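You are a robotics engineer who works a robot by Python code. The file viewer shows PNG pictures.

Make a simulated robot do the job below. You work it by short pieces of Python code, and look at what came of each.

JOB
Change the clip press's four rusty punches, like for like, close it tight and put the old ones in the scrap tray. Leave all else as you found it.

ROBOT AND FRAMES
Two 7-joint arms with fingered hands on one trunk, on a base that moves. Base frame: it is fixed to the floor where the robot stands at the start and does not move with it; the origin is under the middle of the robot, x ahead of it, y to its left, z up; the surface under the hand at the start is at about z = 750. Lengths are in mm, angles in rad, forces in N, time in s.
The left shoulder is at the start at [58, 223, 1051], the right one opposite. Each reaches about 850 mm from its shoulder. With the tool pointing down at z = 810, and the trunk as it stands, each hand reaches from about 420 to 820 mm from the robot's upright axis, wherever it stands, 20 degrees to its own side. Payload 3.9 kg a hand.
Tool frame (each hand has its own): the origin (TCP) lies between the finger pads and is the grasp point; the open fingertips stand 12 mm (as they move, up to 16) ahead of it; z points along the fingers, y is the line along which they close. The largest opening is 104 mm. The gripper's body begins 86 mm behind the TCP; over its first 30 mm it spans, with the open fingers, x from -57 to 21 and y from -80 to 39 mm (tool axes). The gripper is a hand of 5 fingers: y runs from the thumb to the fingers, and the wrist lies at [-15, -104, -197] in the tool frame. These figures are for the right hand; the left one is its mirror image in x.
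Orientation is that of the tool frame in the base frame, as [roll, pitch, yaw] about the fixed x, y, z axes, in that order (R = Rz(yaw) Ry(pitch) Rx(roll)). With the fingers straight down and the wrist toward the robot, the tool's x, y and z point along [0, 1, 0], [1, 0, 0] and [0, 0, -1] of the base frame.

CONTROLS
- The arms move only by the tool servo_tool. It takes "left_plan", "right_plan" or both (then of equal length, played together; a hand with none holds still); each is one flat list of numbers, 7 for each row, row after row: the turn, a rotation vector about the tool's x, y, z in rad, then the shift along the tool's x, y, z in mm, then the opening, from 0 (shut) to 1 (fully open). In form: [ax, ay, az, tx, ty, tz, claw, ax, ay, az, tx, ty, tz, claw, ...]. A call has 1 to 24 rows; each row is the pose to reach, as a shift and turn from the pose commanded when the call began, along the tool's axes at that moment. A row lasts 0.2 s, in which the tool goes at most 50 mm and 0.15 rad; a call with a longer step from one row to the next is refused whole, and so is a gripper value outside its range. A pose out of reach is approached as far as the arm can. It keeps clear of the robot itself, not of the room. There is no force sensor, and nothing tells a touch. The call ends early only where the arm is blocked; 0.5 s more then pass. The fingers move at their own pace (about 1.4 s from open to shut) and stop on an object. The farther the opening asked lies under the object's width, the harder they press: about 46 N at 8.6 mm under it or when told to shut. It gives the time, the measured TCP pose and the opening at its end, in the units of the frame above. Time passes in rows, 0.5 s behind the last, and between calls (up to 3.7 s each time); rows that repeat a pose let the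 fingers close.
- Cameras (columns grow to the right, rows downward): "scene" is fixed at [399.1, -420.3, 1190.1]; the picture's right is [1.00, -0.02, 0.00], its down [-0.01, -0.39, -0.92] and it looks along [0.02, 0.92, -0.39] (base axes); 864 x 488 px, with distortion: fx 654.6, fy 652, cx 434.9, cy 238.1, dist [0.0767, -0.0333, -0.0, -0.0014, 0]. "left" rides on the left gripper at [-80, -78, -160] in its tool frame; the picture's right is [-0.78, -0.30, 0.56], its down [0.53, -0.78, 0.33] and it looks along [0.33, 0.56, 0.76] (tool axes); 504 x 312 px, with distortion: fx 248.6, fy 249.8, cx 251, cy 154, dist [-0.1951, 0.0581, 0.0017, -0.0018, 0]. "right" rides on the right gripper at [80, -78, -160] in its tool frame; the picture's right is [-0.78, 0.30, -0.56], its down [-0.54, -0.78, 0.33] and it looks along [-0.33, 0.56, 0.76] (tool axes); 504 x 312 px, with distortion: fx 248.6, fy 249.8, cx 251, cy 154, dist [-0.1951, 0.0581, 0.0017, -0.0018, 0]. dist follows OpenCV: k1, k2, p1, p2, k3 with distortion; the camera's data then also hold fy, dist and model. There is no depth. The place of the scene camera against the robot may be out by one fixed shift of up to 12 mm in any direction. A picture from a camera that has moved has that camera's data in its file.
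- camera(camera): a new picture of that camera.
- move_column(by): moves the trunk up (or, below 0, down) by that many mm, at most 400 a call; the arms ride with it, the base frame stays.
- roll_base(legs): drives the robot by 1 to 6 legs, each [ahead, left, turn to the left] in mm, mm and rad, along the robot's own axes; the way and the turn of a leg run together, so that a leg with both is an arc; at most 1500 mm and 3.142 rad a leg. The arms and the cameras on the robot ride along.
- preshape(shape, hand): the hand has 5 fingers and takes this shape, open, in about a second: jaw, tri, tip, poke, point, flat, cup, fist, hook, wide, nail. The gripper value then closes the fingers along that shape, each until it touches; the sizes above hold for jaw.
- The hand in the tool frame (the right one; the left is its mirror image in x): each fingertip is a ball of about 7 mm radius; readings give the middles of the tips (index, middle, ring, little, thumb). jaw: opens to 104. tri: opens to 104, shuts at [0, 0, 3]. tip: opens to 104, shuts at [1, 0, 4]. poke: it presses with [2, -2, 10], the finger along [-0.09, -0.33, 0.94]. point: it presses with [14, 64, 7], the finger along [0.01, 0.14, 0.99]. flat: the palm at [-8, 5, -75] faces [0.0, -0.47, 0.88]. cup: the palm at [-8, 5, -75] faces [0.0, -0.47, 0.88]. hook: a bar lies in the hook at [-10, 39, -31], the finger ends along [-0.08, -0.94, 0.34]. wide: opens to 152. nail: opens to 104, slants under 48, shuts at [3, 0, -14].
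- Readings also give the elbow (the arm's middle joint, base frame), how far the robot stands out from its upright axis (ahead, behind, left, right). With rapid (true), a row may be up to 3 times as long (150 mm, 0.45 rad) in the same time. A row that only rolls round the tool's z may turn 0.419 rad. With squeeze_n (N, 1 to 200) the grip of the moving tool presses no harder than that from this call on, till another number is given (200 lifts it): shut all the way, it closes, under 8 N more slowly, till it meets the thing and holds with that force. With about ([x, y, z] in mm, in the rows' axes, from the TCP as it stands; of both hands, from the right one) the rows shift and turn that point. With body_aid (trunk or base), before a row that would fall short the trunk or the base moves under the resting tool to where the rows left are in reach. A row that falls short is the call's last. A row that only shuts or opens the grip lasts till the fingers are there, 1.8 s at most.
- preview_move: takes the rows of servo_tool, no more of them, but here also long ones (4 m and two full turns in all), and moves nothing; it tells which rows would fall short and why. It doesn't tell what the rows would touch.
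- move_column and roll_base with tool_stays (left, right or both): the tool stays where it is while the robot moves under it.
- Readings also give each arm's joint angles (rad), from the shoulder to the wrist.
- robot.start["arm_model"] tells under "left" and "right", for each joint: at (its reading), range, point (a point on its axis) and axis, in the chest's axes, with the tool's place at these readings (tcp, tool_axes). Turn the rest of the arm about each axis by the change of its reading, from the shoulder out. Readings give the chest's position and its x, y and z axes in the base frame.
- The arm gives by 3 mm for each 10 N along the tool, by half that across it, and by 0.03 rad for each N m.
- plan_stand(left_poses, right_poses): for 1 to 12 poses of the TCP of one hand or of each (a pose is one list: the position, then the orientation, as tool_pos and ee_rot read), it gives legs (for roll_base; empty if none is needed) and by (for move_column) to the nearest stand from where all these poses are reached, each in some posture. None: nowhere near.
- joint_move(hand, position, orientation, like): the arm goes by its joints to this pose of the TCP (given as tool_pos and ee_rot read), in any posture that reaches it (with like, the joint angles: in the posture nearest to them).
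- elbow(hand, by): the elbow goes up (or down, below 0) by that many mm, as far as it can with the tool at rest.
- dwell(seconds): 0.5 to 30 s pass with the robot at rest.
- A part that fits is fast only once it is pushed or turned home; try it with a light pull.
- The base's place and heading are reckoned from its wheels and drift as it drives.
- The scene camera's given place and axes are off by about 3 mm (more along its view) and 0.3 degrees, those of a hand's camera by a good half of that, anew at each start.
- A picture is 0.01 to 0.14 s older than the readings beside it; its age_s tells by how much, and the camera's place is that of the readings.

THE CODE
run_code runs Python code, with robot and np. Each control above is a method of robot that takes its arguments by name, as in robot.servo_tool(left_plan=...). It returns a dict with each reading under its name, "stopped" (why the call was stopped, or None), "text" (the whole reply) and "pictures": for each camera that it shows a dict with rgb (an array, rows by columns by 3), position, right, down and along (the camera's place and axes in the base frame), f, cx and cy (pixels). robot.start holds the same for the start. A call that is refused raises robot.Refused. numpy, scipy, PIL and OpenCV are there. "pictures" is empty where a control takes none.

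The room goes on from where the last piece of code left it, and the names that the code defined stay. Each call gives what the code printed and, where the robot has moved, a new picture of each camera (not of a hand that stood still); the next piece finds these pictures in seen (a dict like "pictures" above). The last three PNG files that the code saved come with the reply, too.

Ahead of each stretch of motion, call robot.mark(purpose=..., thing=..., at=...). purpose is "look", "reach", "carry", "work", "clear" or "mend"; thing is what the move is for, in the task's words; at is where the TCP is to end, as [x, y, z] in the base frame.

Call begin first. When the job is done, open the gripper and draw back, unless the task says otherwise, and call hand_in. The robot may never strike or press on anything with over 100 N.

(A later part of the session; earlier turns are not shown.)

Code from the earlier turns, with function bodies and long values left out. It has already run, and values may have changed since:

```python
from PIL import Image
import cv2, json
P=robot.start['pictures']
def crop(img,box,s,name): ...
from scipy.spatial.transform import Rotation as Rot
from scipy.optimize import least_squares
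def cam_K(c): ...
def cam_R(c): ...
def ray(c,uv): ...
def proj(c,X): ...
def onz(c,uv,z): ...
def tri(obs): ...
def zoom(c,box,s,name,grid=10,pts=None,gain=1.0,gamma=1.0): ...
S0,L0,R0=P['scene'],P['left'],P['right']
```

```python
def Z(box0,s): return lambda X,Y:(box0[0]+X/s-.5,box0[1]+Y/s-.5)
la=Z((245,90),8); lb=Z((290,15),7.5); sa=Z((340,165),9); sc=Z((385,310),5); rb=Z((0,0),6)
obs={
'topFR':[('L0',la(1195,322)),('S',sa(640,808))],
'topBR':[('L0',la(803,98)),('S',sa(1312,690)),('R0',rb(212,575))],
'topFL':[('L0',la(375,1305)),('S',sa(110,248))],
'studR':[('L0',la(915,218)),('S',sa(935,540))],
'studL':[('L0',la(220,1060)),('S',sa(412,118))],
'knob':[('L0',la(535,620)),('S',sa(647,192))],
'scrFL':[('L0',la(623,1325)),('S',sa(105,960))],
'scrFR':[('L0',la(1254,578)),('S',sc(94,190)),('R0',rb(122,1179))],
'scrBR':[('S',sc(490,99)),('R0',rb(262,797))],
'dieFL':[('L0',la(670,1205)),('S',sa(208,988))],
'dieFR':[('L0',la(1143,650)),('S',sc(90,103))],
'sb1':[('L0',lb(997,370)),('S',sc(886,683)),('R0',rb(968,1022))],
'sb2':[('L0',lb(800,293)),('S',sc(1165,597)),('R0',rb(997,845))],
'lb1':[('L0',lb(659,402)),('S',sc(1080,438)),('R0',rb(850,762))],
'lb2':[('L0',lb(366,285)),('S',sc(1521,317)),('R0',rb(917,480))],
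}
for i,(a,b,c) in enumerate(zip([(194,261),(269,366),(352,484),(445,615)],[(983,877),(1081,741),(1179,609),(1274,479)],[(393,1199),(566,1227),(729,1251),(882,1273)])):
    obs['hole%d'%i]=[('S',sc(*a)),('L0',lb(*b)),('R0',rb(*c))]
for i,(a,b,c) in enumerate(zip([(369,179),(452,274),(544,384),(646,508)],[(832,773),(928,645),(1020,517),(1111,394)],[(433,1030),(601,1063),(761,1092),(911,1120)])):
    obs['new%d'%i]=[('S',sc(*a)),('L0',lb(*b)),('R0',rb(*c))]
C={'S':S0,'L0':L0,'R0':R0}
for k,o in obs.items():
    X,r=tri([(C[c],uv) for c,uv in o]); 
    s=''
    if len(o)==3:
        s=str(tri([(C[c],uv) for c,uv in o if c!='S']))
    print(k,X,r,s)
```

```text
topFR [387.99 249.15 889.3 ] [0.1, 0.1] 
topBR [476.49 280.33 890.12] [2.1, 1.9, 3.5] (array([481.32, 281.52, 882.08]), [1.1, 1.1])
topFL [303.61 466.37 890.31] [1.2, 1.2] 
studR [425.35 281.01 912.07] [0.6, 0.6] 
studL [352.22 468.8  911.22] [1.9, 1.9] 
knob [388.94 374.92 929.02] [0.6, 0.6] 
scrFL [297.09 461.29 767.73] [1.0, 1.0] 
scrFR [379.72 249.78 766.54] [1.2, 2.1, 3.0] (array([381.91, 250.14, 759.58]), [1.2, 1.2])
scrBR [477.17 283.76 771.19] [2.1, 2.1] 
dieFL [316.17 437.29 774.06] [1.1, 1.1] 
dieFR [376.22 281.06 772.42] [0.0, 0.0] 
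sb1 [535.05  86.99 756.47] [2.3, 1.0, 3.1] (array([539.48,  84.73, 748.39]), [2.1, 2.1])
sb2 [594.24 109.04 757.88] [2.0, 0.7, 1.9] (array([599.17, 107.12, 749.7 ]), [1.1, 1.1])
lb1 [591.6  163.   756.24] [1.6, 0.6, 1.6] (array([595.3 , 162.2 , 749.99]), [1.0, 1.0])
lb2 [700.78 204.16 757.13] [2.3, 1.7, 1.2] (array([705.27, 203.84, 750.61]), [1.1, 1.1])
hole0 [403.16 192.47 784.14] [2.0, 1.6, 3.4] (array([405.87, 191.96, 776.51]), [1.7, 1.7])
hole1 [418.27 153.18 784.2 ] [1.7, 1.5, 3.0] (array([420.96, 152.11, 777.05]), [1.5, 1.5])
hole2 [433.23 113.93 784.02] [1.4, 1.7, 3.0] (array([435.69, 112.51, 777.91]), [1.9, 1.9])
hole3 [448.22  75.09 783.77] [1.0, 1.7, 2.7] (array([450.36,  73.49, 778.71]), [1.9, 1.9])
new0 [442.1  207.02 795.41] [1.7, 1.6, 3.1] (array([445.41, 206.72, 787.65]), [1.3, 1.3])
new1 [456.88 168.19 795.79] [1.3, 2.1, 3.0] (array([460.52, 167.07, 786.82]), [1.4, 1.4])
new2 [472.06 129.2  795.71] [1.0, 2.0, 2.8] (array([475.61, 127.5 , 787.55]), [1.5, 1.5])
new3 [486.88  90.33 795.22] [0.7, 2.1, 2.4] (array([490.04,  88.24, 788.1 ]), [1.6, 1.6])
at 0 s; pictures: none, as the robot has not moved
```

```python
def Rtool(rpy): return Rot.from_euler('xyz',rpy).as_matrix()
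def corr(c,p,kind):
    # p: 3 shift (mm), 3 rot (rad) in the camera's own axes
    R=cam_R(c); c2=dict(c)
    c2['position']=np.array(c['position'],float)+R.T@p[:3]
    R2=Rot.from_rotvec(p[3:]).as_matrix().T@R
    c2['right'],c2['down'],c2['along']=R2
    return c2
KIND={'S':'scene','L0':'left','R0':'right'}
def bundle(obs,C,KIND,extra=None,sig=0.4):
    names=list(obs); X0=np.array([tri([(C[c],uv) for c,uv in obs[k]])[0] for k in names])
    kinds=['scene','left','right']
    def unpack(x): return {k:x[6*i:6*i+6] for i,k in enumerate(kinds)},dict(zip(names,x[18:].reshape(-1,3)))
    def f(x):
        cp,X=unpack(x); CC={k:corr(C[k],cp[KIND[k]],KIND[k]) for k in C}
        r=[]
        for k in names:
            for c,uv in obs[k]: r+=list((proj(CC[c],X[k])-uv)/sig)
        r+=list(cp['scene']/np.array([7,7,8,.005,.005,.005]))
        for k in('left','right'): r+=list(cp[k]/np.array([1.8,1.8,2.5,.003,.003,.003]))
        if extra: r+=list(extra(X,CC))
        return np.array(r)
    s=least_squares(f,np.r_[np.zeros(18),X0.ravel()],x_scale=np.r_[np.tile([1,1,1,.002,.002,.002],3),np.ones(X0.size)],loss='soft_l1')
    return unpack(s.x),s
def ex(X,CC):
    r=[]
    for grp in (['topFR','topBR','topFL'],['studR','studL'],['scrFL','scrFR','scrBR'],['dieFL','dieFR'],['hole%d'%i for i in range(4)],['new%d'%i for i in range(4)],['sb1','sb2'],['lb1','lb2']):
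        z=np.array([X[g][2] for g in grp]); r+=list((z-z.mean())/0.2)
    return r
(cp,X),s=bundle(obs,C,KIND,ex)
print(cp,np.sqrt(np.mean(s.fun**2)))
for k in X: print(k,X[k])
print(np.linalg.norm(X['studL']-X['studR']),np.linalg.norm(X['hole0']-X['hole3'])/3)
r=robot.preview_move(left_plan=[0,0,0,0,0,10,1]); print(r['text'])
```

```text
{'scene': array([ 3.01,  5.48,  0.55, -0.  ,  0.  ,  0.01]), 'left': array([-0.55, -0.71,  1.21, -0.  , -0.  , -0.  ]), 'right': array([-0.12,  1.07, -1.76, -0.  , -0.  , -0.  ])} 0.4879329452512741
topFR [392.22 248.59 883.6 ]
topBR [479.97 281.94 883.65]
topFL [307.34 469.82 883.61]
studR [430.34 281.21 905.51]
studL [356.51 471.9  905.45]
knob [393.75 376.74 922.35]
scrFL [300.3  463.99 760.75]
scrFR [381.25 250.47 760.73]
scrBR [480.03 288.2  760.76]
dieFL [319.51 440.   766.56]
dieFR [379.86 280.93 766.5 ]
sb1 [537.37  85.34 750.49]
sb2 [597.93 108.26 750.58]
lb1 [595.49 162.63 748.97]
lb2 [706.69 204.64 748.99]
hole0 [404.94 192.49 778.26]
hole1 [420.12 152.74 778.27]
hole2 [435.18 112.95 778.25]
hole3 [450.25  73.54 778.23]
new0 [444.33 207.11 789.47]
new1 [459.41 167.95 789.53]
new2 [474.64 128.46 789.53]
new3 [489.53  88.97 789.48]
204.48344031628804 42.42721226129155
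every row is in reach
left fingertips at the last pose, as now bent (base frame): [[374.0, 389.0, 1072.0], [375.0, 406.0, 1071.0], [376.0, 423.0, 1075.0], [373.0, 438.0, 1094.0], [257.0, 395.0, 1073.0]]
at 0 s; pictures: scene
```

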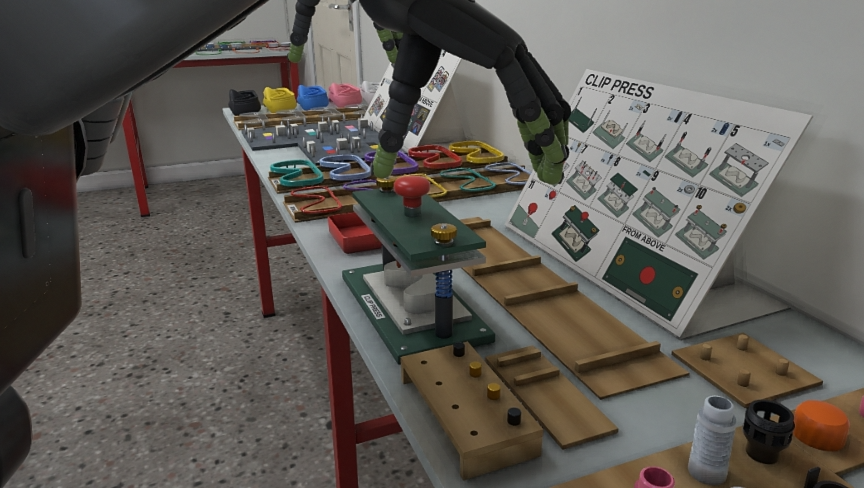

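```python
AM=robot.start['arm_model']
def fk(h,q,full=False):
    m=AM[h]; R=np.eye(3); t=np.zeros(3); pts=[];axs=[]
    for i in range(7):
        a=np.array(m['axis'][i]);a=a/np.linalg.norm(a);p=np.array(m['point'][i])
        pts.append(R@p+t);axs.append(R@a)
        Ri=Rot.from_rotvec(a*(q[i]-m['at'][i])).as_matrix()
        t=R@(p-Ri@p)+t; R=R@Ri
    pos=R@np.array(m['tcp'])+t; Rt=R@np.array(m['tool_axes']).T
    return (pos,Rt,np.array(pts),np.array(axs)) if full else (pos,Rt)
CH_P=np.array(robot.start['chest position']); CH_R=np.array(robot.start['chest axes']).T
def ik(h,pos,R,q0,chp=None,chr_=None,it=40,mid=0.05):
    chp=CH_P if chp is None else chp; chr_=CH_R if chr_ is None else chr_
    p=chr_.T@(np.array(pos)-chp); Rc=chr_.T@R
    rg=np.array(AM[h]['range']); q=np.array(q0,float)
    for k in range(it):
        a,Rt,pts,axs=fk(h,q,True)
        e=np.r_[(p-a)/300,Rot.from_matrix(Rc@Rt.T).as_rotvec()]
        J=np.vstack([np.cross(axs,a-pts).T/300,axs.T])
        Jp=J.T@np.linalg.inv(J@J.T+1e-4*np.eye(6))
        u=(q-rg.mean(1))/(np.diff(rg,axis=1)[:,0]/2)
        g=-mid*u**7*4 if k<it-5 else 0*u
        dq=Jp@e+(np.eye(7)-Jp@J)@g
        dq*=min(1,0.3/max(1e-9,np.abs(dq).max()))
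        q=np.clip(q+dq,rg[:,0]+.03,rg[:,1]-.03)
    return q,np.linalg.norm(e)*300
def Rdown(yaw): return Rtool([np.pi,0,yaw])
def yawrange(h,pos,chp=None,chr_=None,q0=None,y0=np.pi/2):
    q0=AM[h]['at'] if q0 is None else q0
    q,e=ik(h,pos,Rdown(y0),q0,chp,chr_,it=80)
    if e>2: return None
    out=[]
    for sg in(-1,1):
        qq=q;y=y0
        while abs(y-y0)<4:
            q2,e=ik(h,pos,Rdown(y+sg*.15),qq,chp,chr_,it=15)
            if e>2: break
            qq=q2;y+=sg*.15
        out.append(round(np.degrees(y)))
    return out,q.round(2)
T={'nutL':(356,472,897),'nutR':(430,281,897),'knob':(394,377,925),'new0':(444,207,787),'new3':(490,89,787),'tray':(290,610,820),'board':(590,330,820),'pegs':(790,150,770),'small':(560,140,760)}
for h in('left','right'):
    for k,p in T.items(): print(h,k,yawrange(h,p))
```

```text
left nutL ([-30, 167], array([ 1.42,  1.98, -1.2 ,  2.17,  1.56, -0.94,  0.26]))
left nutR ([-125, 202], array([ 1.33,  1.31, -0.94,  2.35,  1.12, -1.45,  0.98]))
left knob ([-48, 142], array([ 1.17,  1.73, -0.78,  2.3 ,  1.4 , -1.17,  0.67]))
left new0 ([-142, 185], array([ 1.17,  1.04, -1.19,  2.32,  0.69, -1.44,  1.22]))
left new3 ([-133, 185], array([ 1.49,  0.63, -1.51,  2.07,  0.71, -1.5 ,  1.45]))
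left tray ([-22, 228], array([ 1.67,  2.11, -1.65,  1.8 ,  1.83, -0.82, -0.42]))
left board ([-30, 236], array([ 1.15,  0.98, -0.87,  1.7 ,  0.93, -1.25,  0.58]))
left pegs None
left small ([-90, 219], array([ 1.21,  0.66, -1.18,  1.84,  0.62, -1.4 ,  1.08]))
right nutL None
right nutR None
right knob None
right new0 ([81, 167], array([ 1.77, -0.32, -1.81,  1.41, -2.14,  1.46, -1.31]))
right new3 ([13, 159], array([ 1.86,  0.03, -1.9 ,  1.69, -2.15,  1.34, -1.32]))
right tray None
right board None
right pegs None
right small ([56, 142], array([ 1.72, -0.14, -1.85,  1.24, -2.17,  1.24, -1.56]))
at 0 s; pictures: none, as the robot has not moved
```

```python
CC={k:corr(C[k],cp[KIND[k]],KIND[k]) for k in C}
U=(X['studL']-X['studR']);U[2]=0;U/=np.linalg.norm(U);N=np.array([U[1],-U[0],0])
print(U,N,np.degrees(np.arctan2(N[1],N[0])))
def nu(p): return np.array([p@N,p@U,p[2]])
def fromnu(n,u,z): return n*N+u*U+np.array([0,0,z])
for k in X: print(k,nu(X[k]))
zoom(S0,(320,205,600,320),5.5,'a.png',gamma=0.8)
zoom(L0,(190,170,320,312),9,'b.png',gamma=0.8)
zoom(S0,(420,212,470,262),24,'c.png',gamma=0.8,grid=5)
```

```text
[-0.36  0.93  0.  ] [0.93 0.36 0.  ] 21.162621473222938
topFR [455.51  90.23 883.6 ]
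topBR [549.38  89.65 883.65]
topFL [456.22 327.18 883.61]
studR [502.83 106.88 905.51]
studL [502.83 311.37 905.45]
knob [503.21 209.18 922.35]
scrFL [447.56 324.29 760.75]
scrFR [445.96  95.95 760.73]
scrBR [551.7   95.47 760.76]
dieFL [456.81 294.98 766.56]
dieFR [455.66 124.85 766.5 ]
sb1 [ 531.94 -114.41  750.49]
sb2 [ 596.69 -114.9   750.58]
lb1 [614.04 -63.32 748.97]
lb2 [732.91 -64.29 748.99]
hole0 [447.12  33.31 778.26]
hole1 [446.93  -9.23 778.27]
hole2 [446.61 -51.77 778.25]
hole3 [446.44 -93.97 778.23]
new0 [489.13  32.73 789.47]
new1 [489.06  -9.23 789.53]
new2 [489.   -51.55 789.53]
new3 [488.63 -93.76 789.48]
at 0 s; pictures: a.png, b.png, c.png
```

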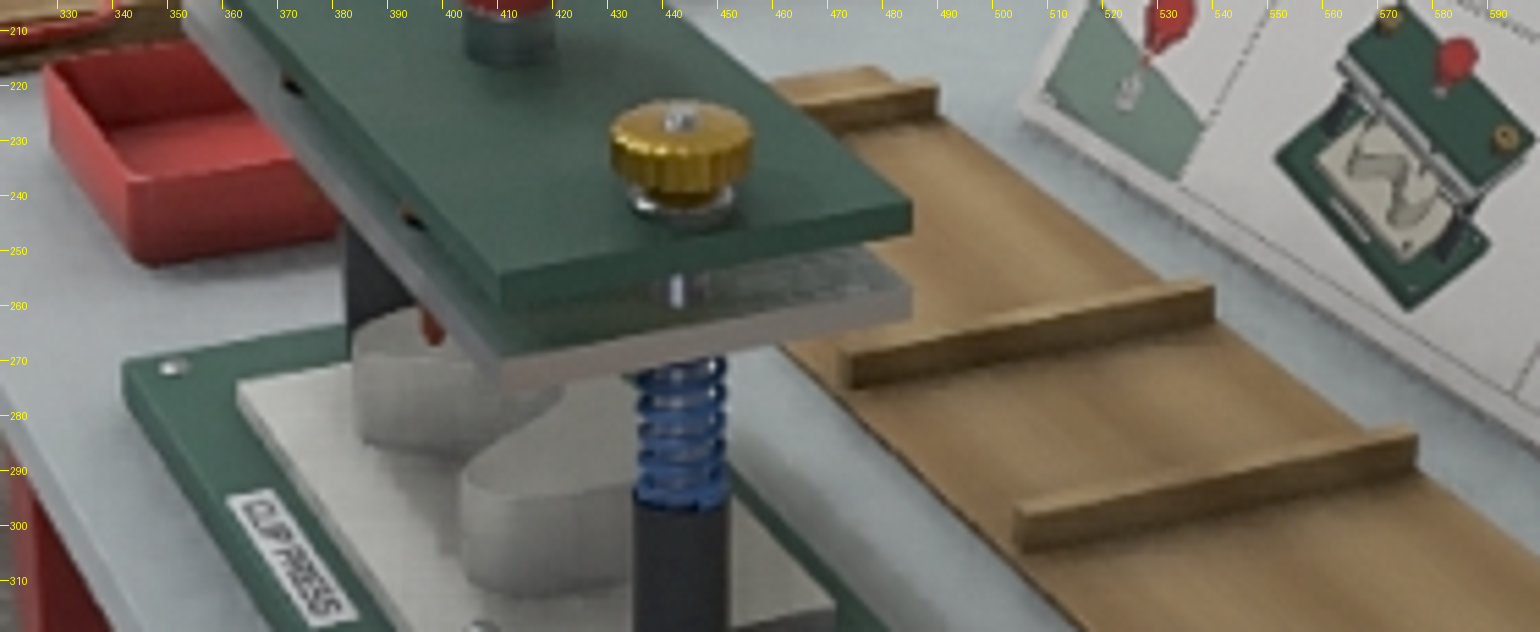

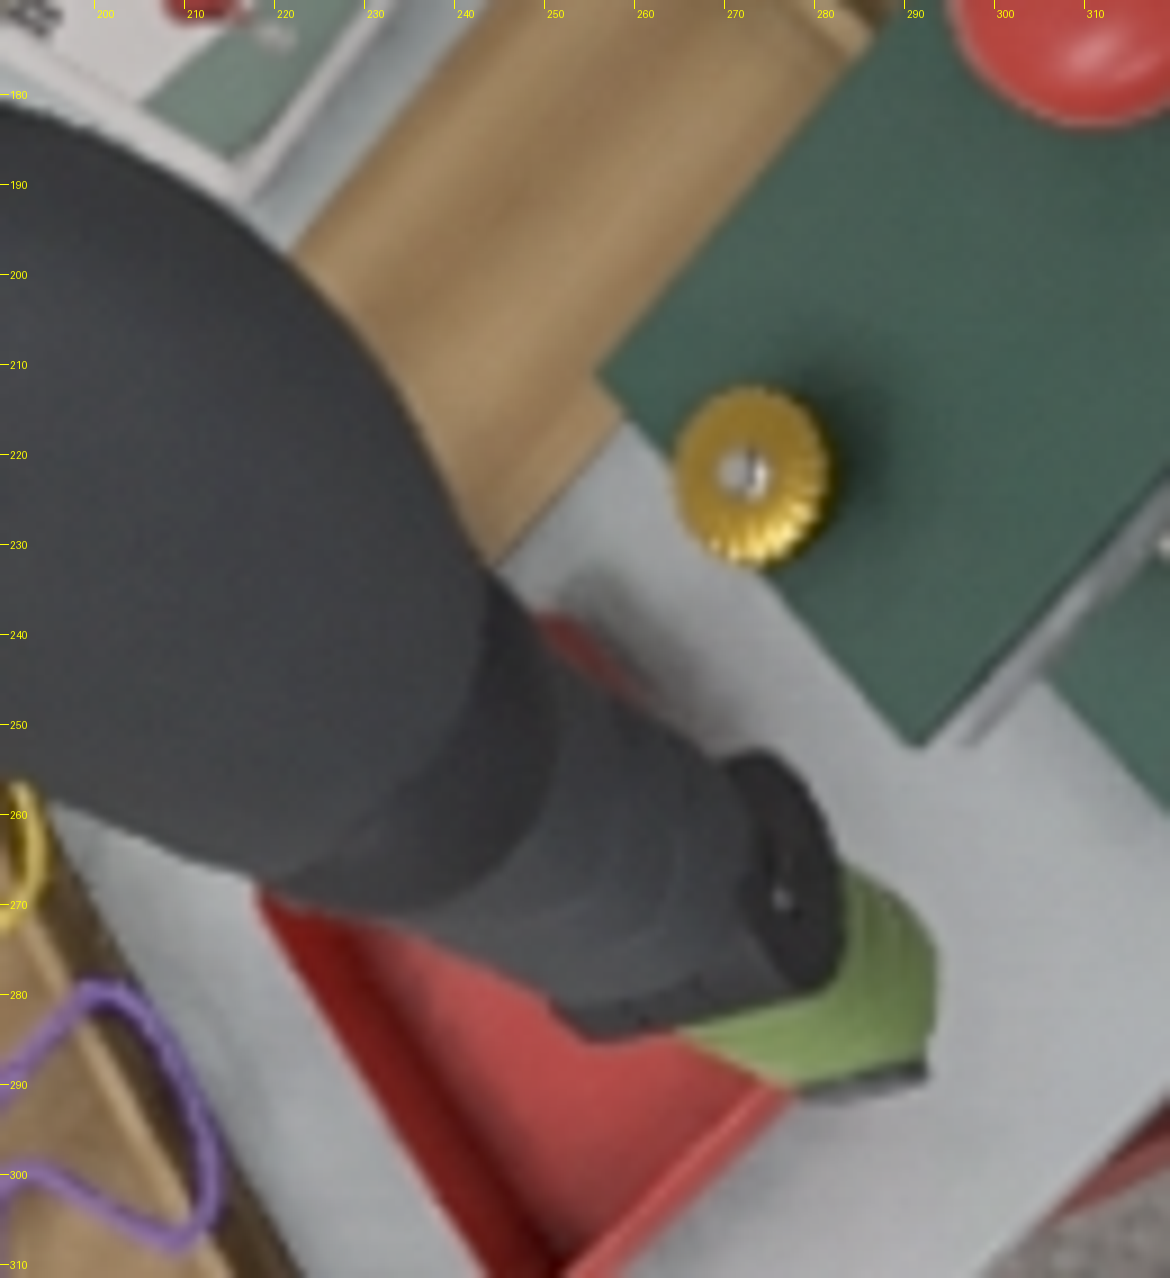

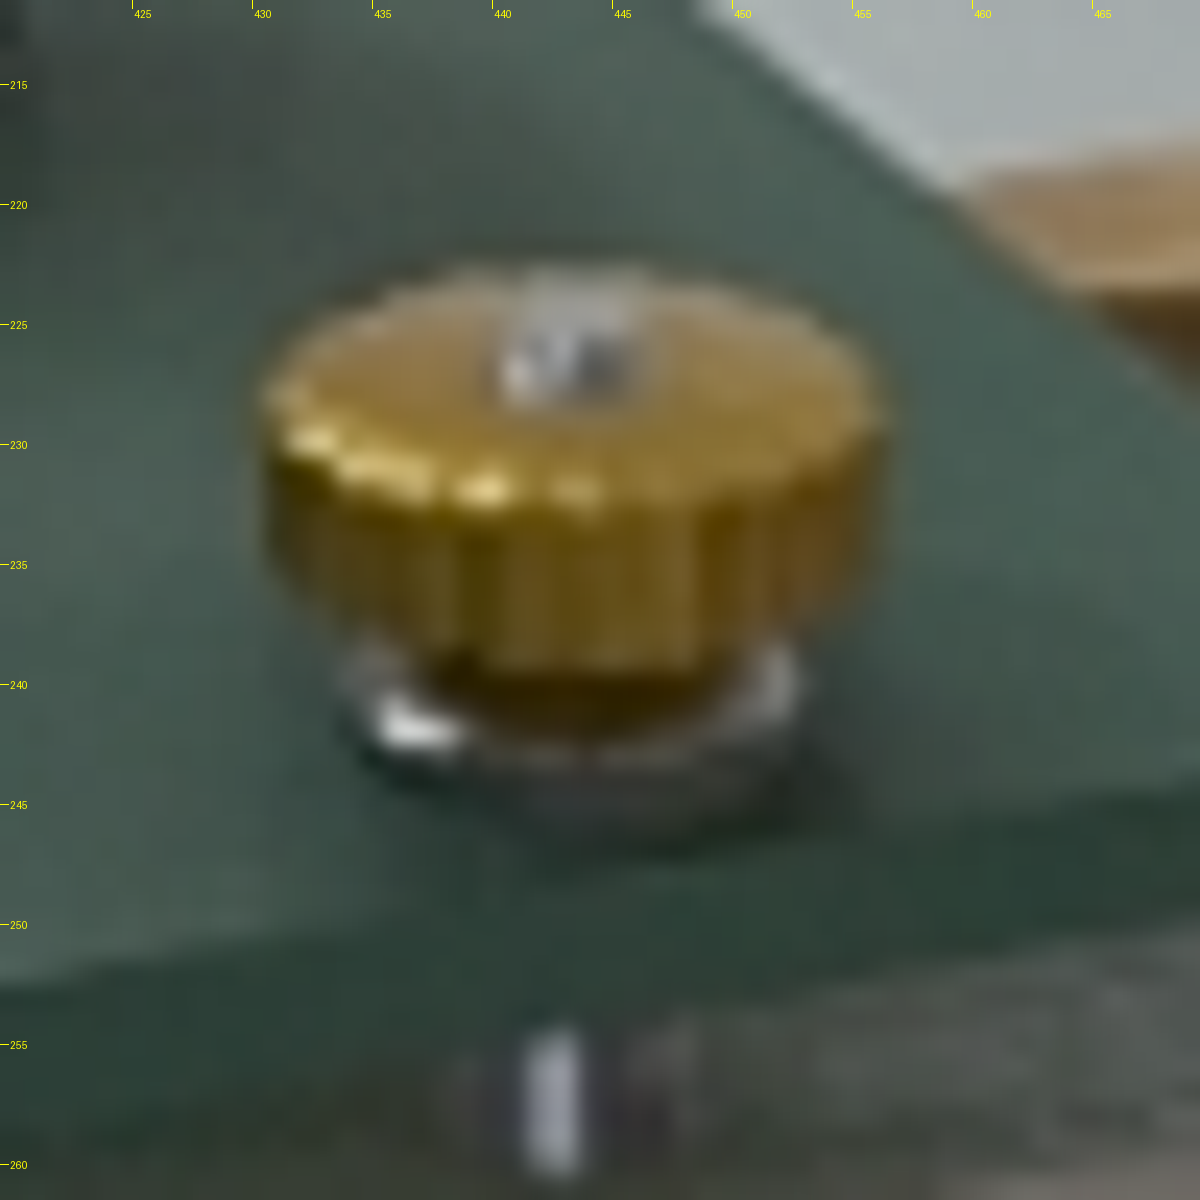

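```python
CMD={'left':[np.array(robot.start['left_tool_pos'],float),Rdown(np.pi/2)],'right':[np.array(robot.start['right_tool_pos'],float),Rdown(np.pi/2)]}
CLAW={'left':1.0,'right':1.0}
LAST=dict(robot.start); LOG=[]
def rel(h,poses,base=None):
    p0,R0_=CMD[h] if base is None else base; rows=[]; prev=np.zeros(3)
    for p,R,c in poses:
        rv=Rot.from_matrix(R0_.T@R).as_rotvec(); a=np.linalg.norm(rv)
        if a>1e-6:
            alt=rv*(a-2*np.pi)/a
            if np.linalg.norm(alt-prev)<np.linalg.norm(rv-prev): rv=alt
        prev=rv
        rows+=list(rv)+list(R0_.T@(np.array(p)-p0))+[float(np.clip(c,0,1))]
    return [round(float(x),6) for x in rows]
def meas(h='left',r=None):
    r=LAST if r is None else r
    return np.array(r[h+'_tool_pos'],float),Rtool(r[h+'_ee_rot'])
def yaw_of(R): return np.arctan2(R[1,0],R[0,0])
def rep(h='left'):
    p,R=meas(h); e=Rot.from_matrix(R@CMD[h][1].T).as_rotvec()
    print(h,'t',LAST['time_s'],'pos',p,'err',p-CMD[h][0],'roterr(mrad)',(e*1000).round(0),'yaw %.1f'%np.degrees(yaw_of(R)),'w',LAST[h+'_gripper_width'],'stop',LAST['stopped'])
def run(left=None,right=None,quiet=False,**kw):
    global LAST
    n=max(len(x) for x in(left,right) if x is not None)
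    pl={h:(x+[x[-1]]*(n-len(x))) for h,x in(('left',left),('right',right)) if x is not None}
    for i in range(0,n,24):
        r=robot.servo_tool(**{h+'_plan':rel(h,x[i:i+24]) for h,x in pl.items()},**kw); LAST=r
        for h,x in pl.items():
            e=x[i:i+24][-1]; CMD[h]=[np.array(e[0],float),e[1]]; CLAW[h]=e[2]
        LOG.append({k:v for k,v in r.items() if k!='pictures'}|{'cmd':{h:[CMD[h][0].copy(),CMD[h][1].copy()] for h in CMD}})
        if r['stopped']:
            print('STOPPED',r['text']); raise RuntimeError('stopped')
    if not quiet:
        for h in pl: rep(h)
    return r
def prev(h,poses):
    r=robot.preview_move(**{h+'_plan':rel(h,poses)}); return r['text']
D=np.radians
nutL=np.array([356.5,471.9,901.]);nutR=np.array([430.3,281.2,901.])
for nm,p in(('L',nutL),('R',nutR)):
    for y0 in(0,-20,-40):
        ps=[(p+[0,0,60],Rdown(D(y0)),.5),(p,Rdown(D(y0)),.5)]+[(p,Rdown(D(y)),.3) for y in range(y0+20,230,20)]
        print(nm,y0,prev('left',ps)[:600]);print()
```

```text
L 0 every row is in reach
left fingertips at the last pose, as now bent (base frame): [[323.0, 519.0, 899.0], [309.0, 509.0, 898.0], [296.0, 498.0, 902.0], [286.0, 486.0, 921.0], [394.0, 425.0, 900.0]]

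L -20 every row is in reach
left fingertips at the last pose, as now bent (base frame): [[323.0, 519.0, 899.0], [309.0, 509.0, 898.0], [296.0, 498.0, 902.0], [286.0, 486.0, 921.0], [394.0, 425.0, 900.0]]

L -40 every row is in reach
left fingertips at the last pose, as now bent (base frame): [[323.0, 519.0, 899.0], [309.0, 509.0, 898.0], [296.0, 498.0, 902.0], [286.0, 486.0, 921.0], [394.0, 425.0, 900.0]]

R 0 every row is in reach
left fingertips at the last pose, as now bent (base frame): [[397.0, 328.0, 899.0], [383.0, 318.0, 898.0], [370.0, 308.0, 902.0], [360.0, 296.0, 921.0], [468.0, 235.0, 900.0]]

R -20 every row is in reach
left fingertips at the last pose, as now bent (base frame): [[397.0, 328.0, 899.0], [383.0, 318.0, 898.0], [370.0, 308.0, 902.0], [360.0, 296.0, 921.0], [468.0, 235.0, 900.0]]

R -40 every row is in reach
left fingertips at the last pose, as now bent (base frame): [[397.0, 328.0, 899.0], [383.0, 318.0, 898.0], [370.0, 308.0, 902.0], [360.0, 296.0, 921.0], [468.0, 235.0, 900.0]]
at 0 s; pictures: scene
```

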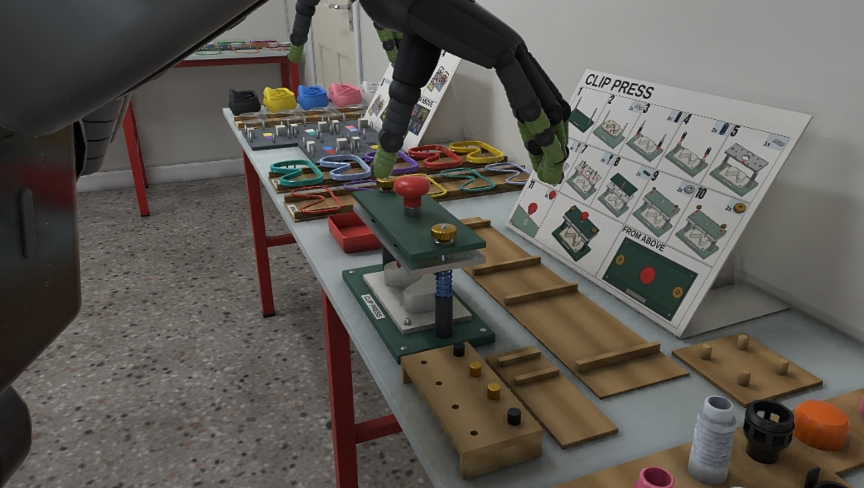

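```python
for uv in[(263,250),(263,280),(263,310)]: print('wall foot',onz(CC['R0'],uv,0),nu(onz(CC['R0'],uv,0)))
s1=Z((320,205),5.5)
for nm,uv,z in[('b1 back end',(937,88),761),('b2 front',(848,353),761),('b2 back',(1213,288),761),('b3 front',(1022,518),761),('b3 back',(1417,436),761),('tray bot FR',(147,266),747),('tray rim FR',(132,183),780),('tray rim FL',(47,65),780)]:
    p=onz(CC['S'],s1(*uv),z); print(nm,p,nu(p))
for nm,uv,z in[('b4 front',(963,268),761),('b4 back',(1375,168),761),('sb b1 front',(572,250),757),('sb b1 back',(778,207),757),('sb b2 front',(655,350),757),('sb b2 back',(870,297),757),('poster foot',(1478,145),747),('sb FL',(503,243),750.5)]:
    p=onz(CC['S'],sc(*uv),z); print(nm,p,nu(p))
l1=Z((190,170),9)
for uv in[(255,895),(560,612),(790,1095),(560,1290)]:
    p=onz(CC['L0'],l1(*uv),780); print('tray',p,nu(p))
print(tri([(CC['S'],(585,69)),(CC['L0'],(117,130))]))
for tgt,yw in(((380,-110,1150),90),((380,-110,1150),130),((330,-120,1100),90),((400,-90,1170),110)):
    q,e=ik('right',tgt,Rdown(D(yw)),AM['right']['at']); a,Rt,pts,axs=fk('right',q,True)
    print(tgt,yw,q,e,'elbow',CH_P+CH_R@pts[3],'wrist',CH_P+CH_R@pts[5])
zoom(R0,(200,0,504,312),4,'a.png',gamma=.8,grid=20)
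```

```text
wall foot [ 723.87 -696.07    0.  ] [ 423.76 -910.46    0.  ]
wall foot [ 567.15 -754.13    0.  ] [ 256.65 -908.02    0.  ]
wall foot [ 415.21 -811.02    0.  ] [  94.42 -906.22    0.  ]
b1 back end [529.1  662.76 761.  ] [732.68 427.05 761.  ]
b2 front [483.59 464.36 761.  ] [618.62 258.46 761.  ]
b2 back [590.36 503.04 761.  ] [732.15 255.99 761.  ]
b3 front [518.71 367.5  761.  ] [616.4  155.45 761.  ]
b3 back [626.42 408.67 761.  ] [731.71 154.96 761.  ]
tray bot FR [282.84 562.62 747.  ] [466.88 422.57 747.  ]
tray rim FR [281.8  548.16 780.  ] [460.69 409.46 780.  ]
tray rim FL [245.49 646.23 780.  ] [462.24 514.02 780.  ]
b4 front [580.27 209.67 761.  ] [616.83 -13.96 761.  ]
b4 back [687.87 249.22 761.  ] [731.45 -15.92 761.  ]
sb b1 front [493.03 225.82 757.  ] [541.31  32.6  757.  ]
sb b1 back [544.13 242.45 757.  ] [594.96  29.66 757.  ]
sb b2 front [506.63 185.75 757.  ] [539.52  -9.68 757.  ]
sb b2 back [558.26 204.65 757.  ] [594.5  -10.69 757.  ]
poster foot [726.38 281.36 747.  ] [778.97   0.15 747.  ]
sb FL [478.42 239.18 750.5 ] [532.5   50.34 750.5 ]
tray [361.46 700.43 780.  ] [589.95 522.7  780.  ]
tray [391.85 588.42 780.  ] [577.86 407.27 780.  ]
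tray [270.04 570.75 780.  ] [457.87 434.77 780.  ]
tray [248.01 643.   780.  ] [463.42 510.1  780.  ]
(array([ 691.21,  723.09, 1013.29]), [0.4, 0.4])
(380, -110, 1150) 90 [ 2.59  0.67 -1.47  1.97 -1.33  1.72 -1.81] 1.2364612327980382e-13 elbow [ 232.68 -410.25 1254.23] wrist [ 275.48 -124.99 1347.22]
(380, -110, 1150) 130 [ 2.29  0.78 -1.17  1.93 -1.25  1.58 -2.51] 1.672440233729672e-13 elbow [ 261.47 -440.58 1185.82] wrist [ 309.61 -188.63 1347.25]
(330, -120, 1100) 90 [ 2.57  0.75 -1.41  2.24 -1.29  1.71 -1.63] 1.531065072022975e-13 elbow [ 224.93 -432.35 1238.65] wrist [ 225.48 -134.99 1297.22]
(400, -90, 1170) 110 [ 2.47  0.66 -1.36  1.85 -1.33  1.62 -2.19] 1.8411132383032071e-13 elbow [ 255.02 -407.66 1235.26] wrist [ 306.94 -139.82 1367.24]
at 0 s; pictures: a.png
```

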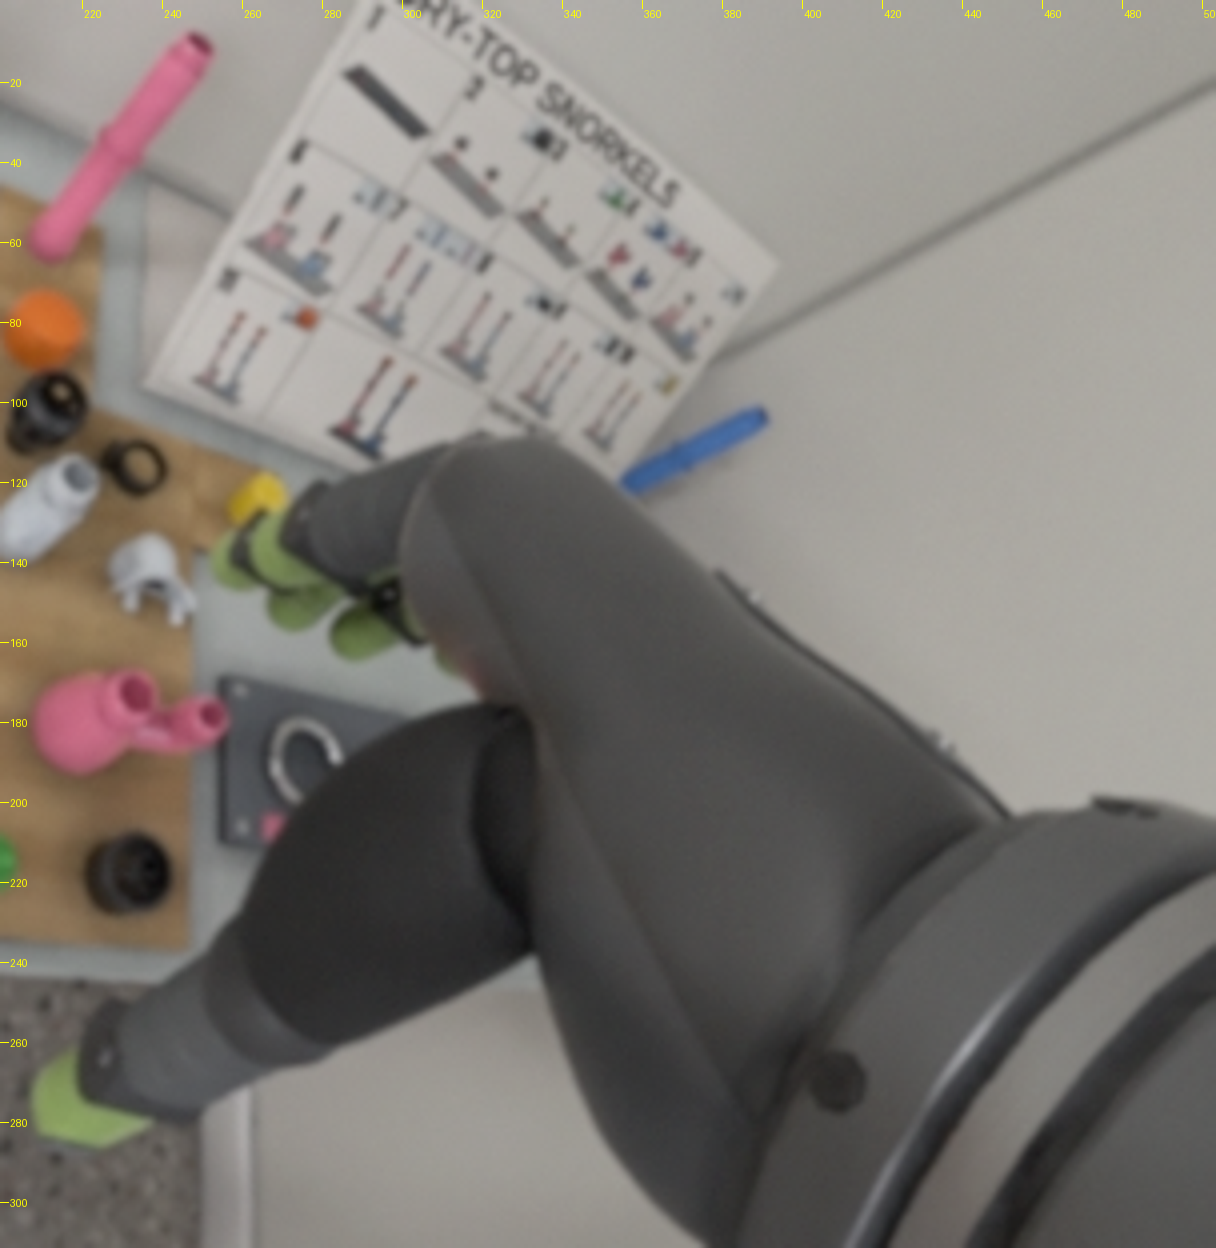

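```python
from scipy.spatial.transform import Slerp
def path(h,wps,v=40.,w=0.135,blend=25.,start=None,ease=True,nmin=2):
    """wps: (pos,R or None,claw or None); corners rounded; turn and claw flow along the way"""
    p0,Ra,c0=(CMD[h][0],CMD[h][1],CLAW[h]) if start is None else start
    Ps=[np.array(p0,float)];Rs=[Ra];Cs=[c0]
    for p,R,c in wps:
        Ps.append(np.array(p,float));Rs.append(Rs[-1] if R is None else R);Cs.append(Cs[-1] if c is None else c)
    Ps=np.array(Ps);m=len(Ps)-1
    sl=Slerp(np.arange(m+1),Rot.from_matrix(np.array(Rs)))
    t=np.linspace(0,m,200*m+1)
    pos=np.array([np.interp(t,np.arange(m+1),Ps[:,k]) for k in range(3)]).T
    L=np.linalg.norm(np.diff(Ps,axis=0),axis=1)
    for i in range(1,m):
        b=min(blend,.45*L[i-1],.45*L[i])
        if b<.5: continue
        t0,t1=i-b/L[i-1],i+b/L[i]
        A=Ps[i]+(Ps[i-1]-Ps[i])*b/L[i-1];B=Ps[i]+(Ps[i+1]-Ps[i])*b/L[i]
        k=(t>=t0)&(t<=t1); s=np.where(t[k]<i,.5*(t[k]-t0)/(i-t0),.5+.5*(t[k]-i)/(t1-i))[:,None]
        pos[k]=(1-s)**2*A+2*s*(1-s)*Ps[i]+s*s*B
    rr=sl(t); da=(rr[:-1].inv()*rr[1:]).magnitude(); dp=np.linalg.norm(np.diff(pos,axis=0),axis=1)
    cost=np.r_[0,np.cumsum(np.maximum(np.maximum(dp/v,da/w),1e-6))]; tot=cost[-1]
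    n=max(nmin,int(np.ceil(tot+(1.6 if ease else 0))))
    wt=np.ones(n)
    if ease and n>=5: wt[0]=.5;wt[-1]=.3;wt[-2]=.7
    elif ease and n>=3: wt[0]=.7;wt[-1]=.5
    cs=np.cumsum(wt)/wt.sum()*tot; tt=np.clip(np.interp(cs,cost,t),0,m); tt[-1]=m
    return [(np.array([np.interp(x,t,pos[:,k]) for k in range(3)]),sl(x).as_matrix(),float(np.interp(x,np.arange(m+1),Cs))) for x in tt]
def hold(h,c,n=1): return [(CMD[h][0].copy(),CMD[h][1].copy(),c)]*n
robot.mark(purpose='reach',thing='left thumb nut of the clip press',at=[356.5,472,901])
r=robot.preshape(shape='tri',hand='left'); LAST=r; print(r['text'])
pl=path('left',[(nutL+[0,0,50],Rdown(D(-10)),.55)])
pr=path('right',[((400,-90,1170),Rdown(D(135)),1.)],v=16,w=.07)
print(len(pl),len(pr),prev('right',pr))
r=run(left=pl,right=pr); print(r['text'])
```

```text
time_s: 0.9
left_tool_pos: [316.7, 395.9, 1084.6]
left_ee_rot: [3.14, 0.002, 1.571]
left_gripper_width: 102.0
left_shape: tri
left_fingertips: [[-8.8, 57.1, 2.1], [9.2, 58.5, 3.8], [24.7, -8.1, -49.5], [36.3, -9.5, -56.2], [0.3, -58.2, 1.7]]
left_joint angles: [1.265, 1.74, -0.222, 2.154, 1.829, -1.682, 0.543]
left_elbow: [20.0, 548.2, 1090.7]
right_tool_pos: [433.8, 43.3, 1050.1]
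right_ee_rot: [-3.139, 0.002, 1.571]
right_gripper_width: 103.7
right_shape: jaw
right_fingertips: [[5.0, 58.8, 3.4], [-11.9, 59.0, 4.6], [-28.0, 59.7, 0.1], [-42.2, 56.6, -19.6], [-0.9, -59.0, 1.6]]
right_joint angles: [2.26, 0.22, -1.456, 1.824, -1.665, 1.684, -1.552]
right_elbow: [335.5, -272.4, 1216.0]
trunk travel left (down, up): [-175.0, 216.0]
robot x, y, heading: [0.8, 1.5, -0.004]
stands out: [510.0, 424.0, 621.0, 328.0]
chest position: [18.1, 2.5, 1056.2]
chest axes: [[0.9859, -0.0003, -0.1671], [0.0, 1.0, -0.002], [0.1671, 0.002, 0.9859]]
15 14 every row is in reach
right fingertips at the last pose, as now bent (base frame): [[436.0, -46.0, 1168.0], [449.0, -58.0, 1167.0], [461.0, -70.0, 1171.0], [470.0, -82.0, 1190.0], [358.0, -133.0, 1169.0]]
left t 5.1 pos [355.6 469.4 951. ] err [-0.9 -2.5  0. ] roterr(mrad) [-2.  0.  1.] yaw -10.0 w 57.0 stop None
right t 5.1 pos [ 399.6  -90.8 1171.5] err [-0.4 -0.8  1.5] roterr(mrad) [-3. -0. -1.] yaw 134.9 w 103.7 stop None
time_s: 5.1
left_tool_pos: [355.6, 469.4, 951.0]
left_ee_rot: [3.14, 0.0, -0.174]
left_gripper_width: 57.0
left_shape: tri
left_fingertips: [[-8.0, 36.2, 4.6], [8.7, 36.4, 4.4], [25.3, -6.9, -54.4], [36.9, -7.7, -61.4], [-0.6, -37.3, 3.1]]
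left_joint angles: [1.358, 1.48, -0.831, 1.499, 2.204, -1.962, -1.487]
left_elbow: [106.3, 548.1, 1048.4]
right_tool_pos: [399.6, -90.8, 1171.5]
right_ee_rot: [-3.14, 0.002, 2.355]
right_gripper_width: 103.7
right_shape: jaw
right_fingertips: [[5.0, 58.8, 3.4], [-11.9, 59.0, 4.6], [-28.0, 59.7, 0.1], [-42.2, 56.6, -19.6], [-0.9, -59.0, 1.6]]
right_joint angles: [2.222, 0.667, -1.07, 1.792, -1.285, 1.651, -2.613]
right_elbow: [293.1, -411.0, 1182.6]
left joints allow a turn about the tool's z of: [0.0, -4.887]
right joints allow a turn about the tool's z of: [2.269, -0.349]
trunk travel left (down, up): [-175.0, 216.0]
robot x, y, heading: [0.8, 1.5, -0.004]
stands out: [481.0, 424.0, 630.0, 487.0]
chest position: [19.7, 1.2, 1056.7]
chest axes: [[0.9859, -0.0002, -0.1675], [0.0, 1.0, -0.0014], [0.1675, 0.0014, 0.9859]]
at 5 s; pictures: scene, right, left
```

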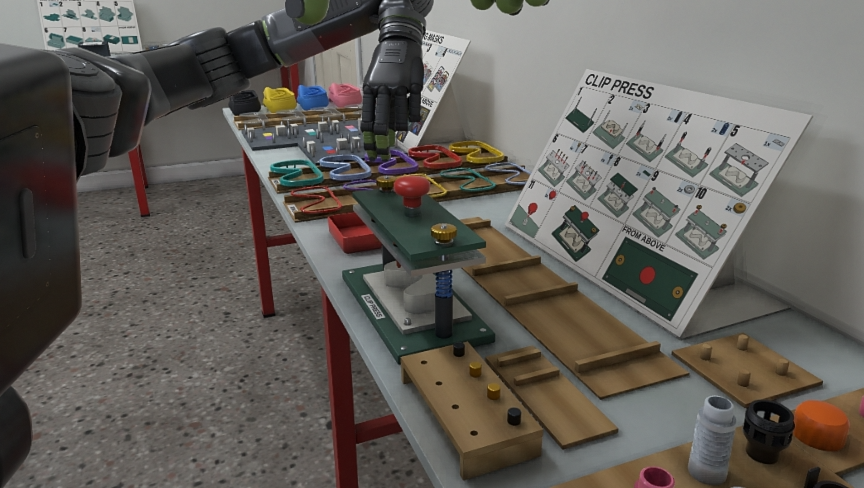

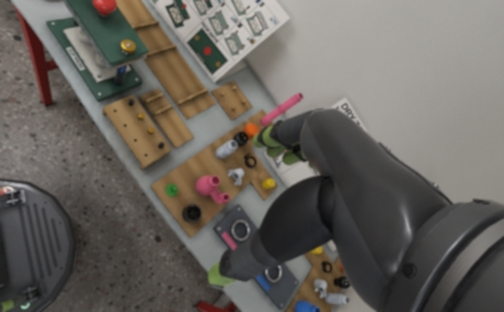

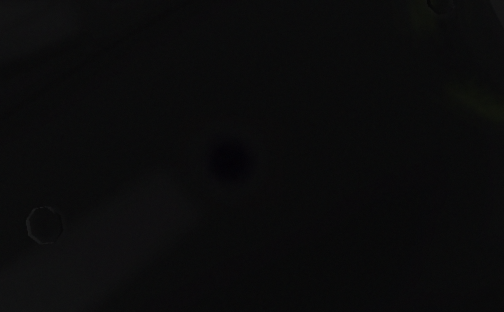

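```python
C['R1']=seen['right'];KIND['R1']='right'; S1=seen['scene']
r=run(left=path('left',[(nutL+[0,0,22],Rdown(D(15)),.55)])); print(r['text'])
```

```text
left t 6.6 pos [355.8 469.1 924.4] err [-0.7 -2.8  1.4] roterr(mrad) [-3. -2. -3.] yaw 14.8 w 57.0 stop None
time_s: 6.6
left_tool_pos: [355.8, 469.1, 924.4]
left_ee_rot: [3.138, -0.001, 0.259]
left_gripper_width: 57.0
left_shape: tri
left_fingertips: [[-8.0, 36.2, 4.6], [8.7, 36.4, 4.4], [25.3, -6.9, -54.4], [36.9, -7.7, -61.4], [-0.6, -37.3, 3.1]]
left_joint angles: [1.248, 1.686, -0.915, 1.649, 2.265, -1.553, -1.279]
left_elbow: [45.5, 548.6, 1073.0]
right_tool_pos: [399.6, -90.9, 1171.4]
right_ee_rot: [-3.14, 0.002, 2.355]
right_gripper_width: 103.7
right_shape: jaw
right_fingertips: [[5.0, 58.8, 3.4], [-11.9, 59.0, 4.6], [-28.0, 59.7, 0.1], [-42.2, 56.6, -19.6], [-0.9, -59.0, 1.6]]
right_joint angles: [2.222, 0.667, -1.07, 1.792, -1.285, 1.651, -2.613]
right_elbow: [293.1, -411.0, 1182.6]
left joints allow a turn about the tool's z of: [0.698, -4.363]
trunk travel left (down, up): [-175.0, 216.0]
robot x, y, heading: [0.8, 1.5, -0.004]
stands out: [481.0, 424.0, 628.0, 487.0]
chest position: [19.5, 1.2, 1056.7]
chest axes: [[0.9859, -0.0002, -0.1673], [0.0, 1.0, -0.0014], [0.1673, 0.0014, 0.9859]]
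at 7 s; pictures: scene, left
```

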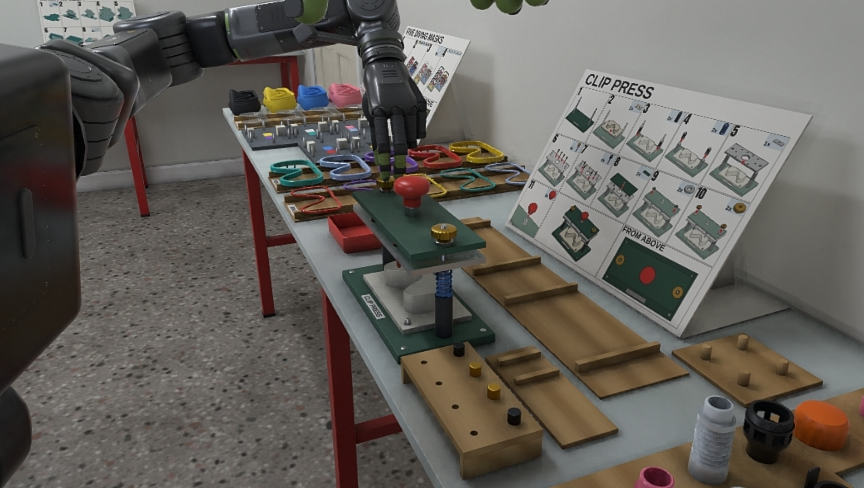

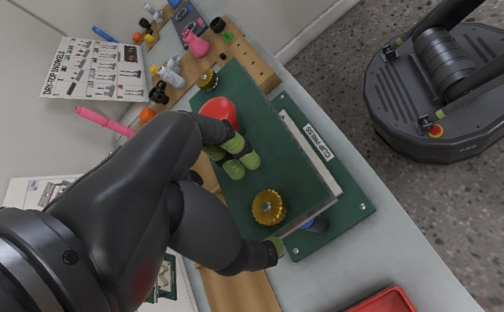

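```python
C['L1']=seen['left'];KIND['L1']='left'; S2=seen['scene']
zoom(C['L1'],(240,175,330,260),14,'a.png',grid=5)
zoom(C['L1'],(180,40,390,275),6,'b.png')
zoom(S2,(350,120,440,205),14,'c.png',grid=5,gamma=.7)
print({k:v for k,v in C['L1'].items() if k!='rgb'})
```

```text
{'position': array([ 258.3,  525.1, 1084.4]), 'right': array([-0.82,  0.08, -0.56]), 'down': array([ 0.32,  0.89, -0.33]), 'along': array([ 0.47, -0.45, -0.76]), 'f': 248.6, 'cx': 251.0, 'cy': 154.0, 'fy': 249.8, 'dist': array([-0.2 ,  0.06,  0.  , -0.  ,  0.  ]), 'model': 'radial', 'age_s': 0.102}
at 7 s; pictures: a.png, b.png, c.png
```

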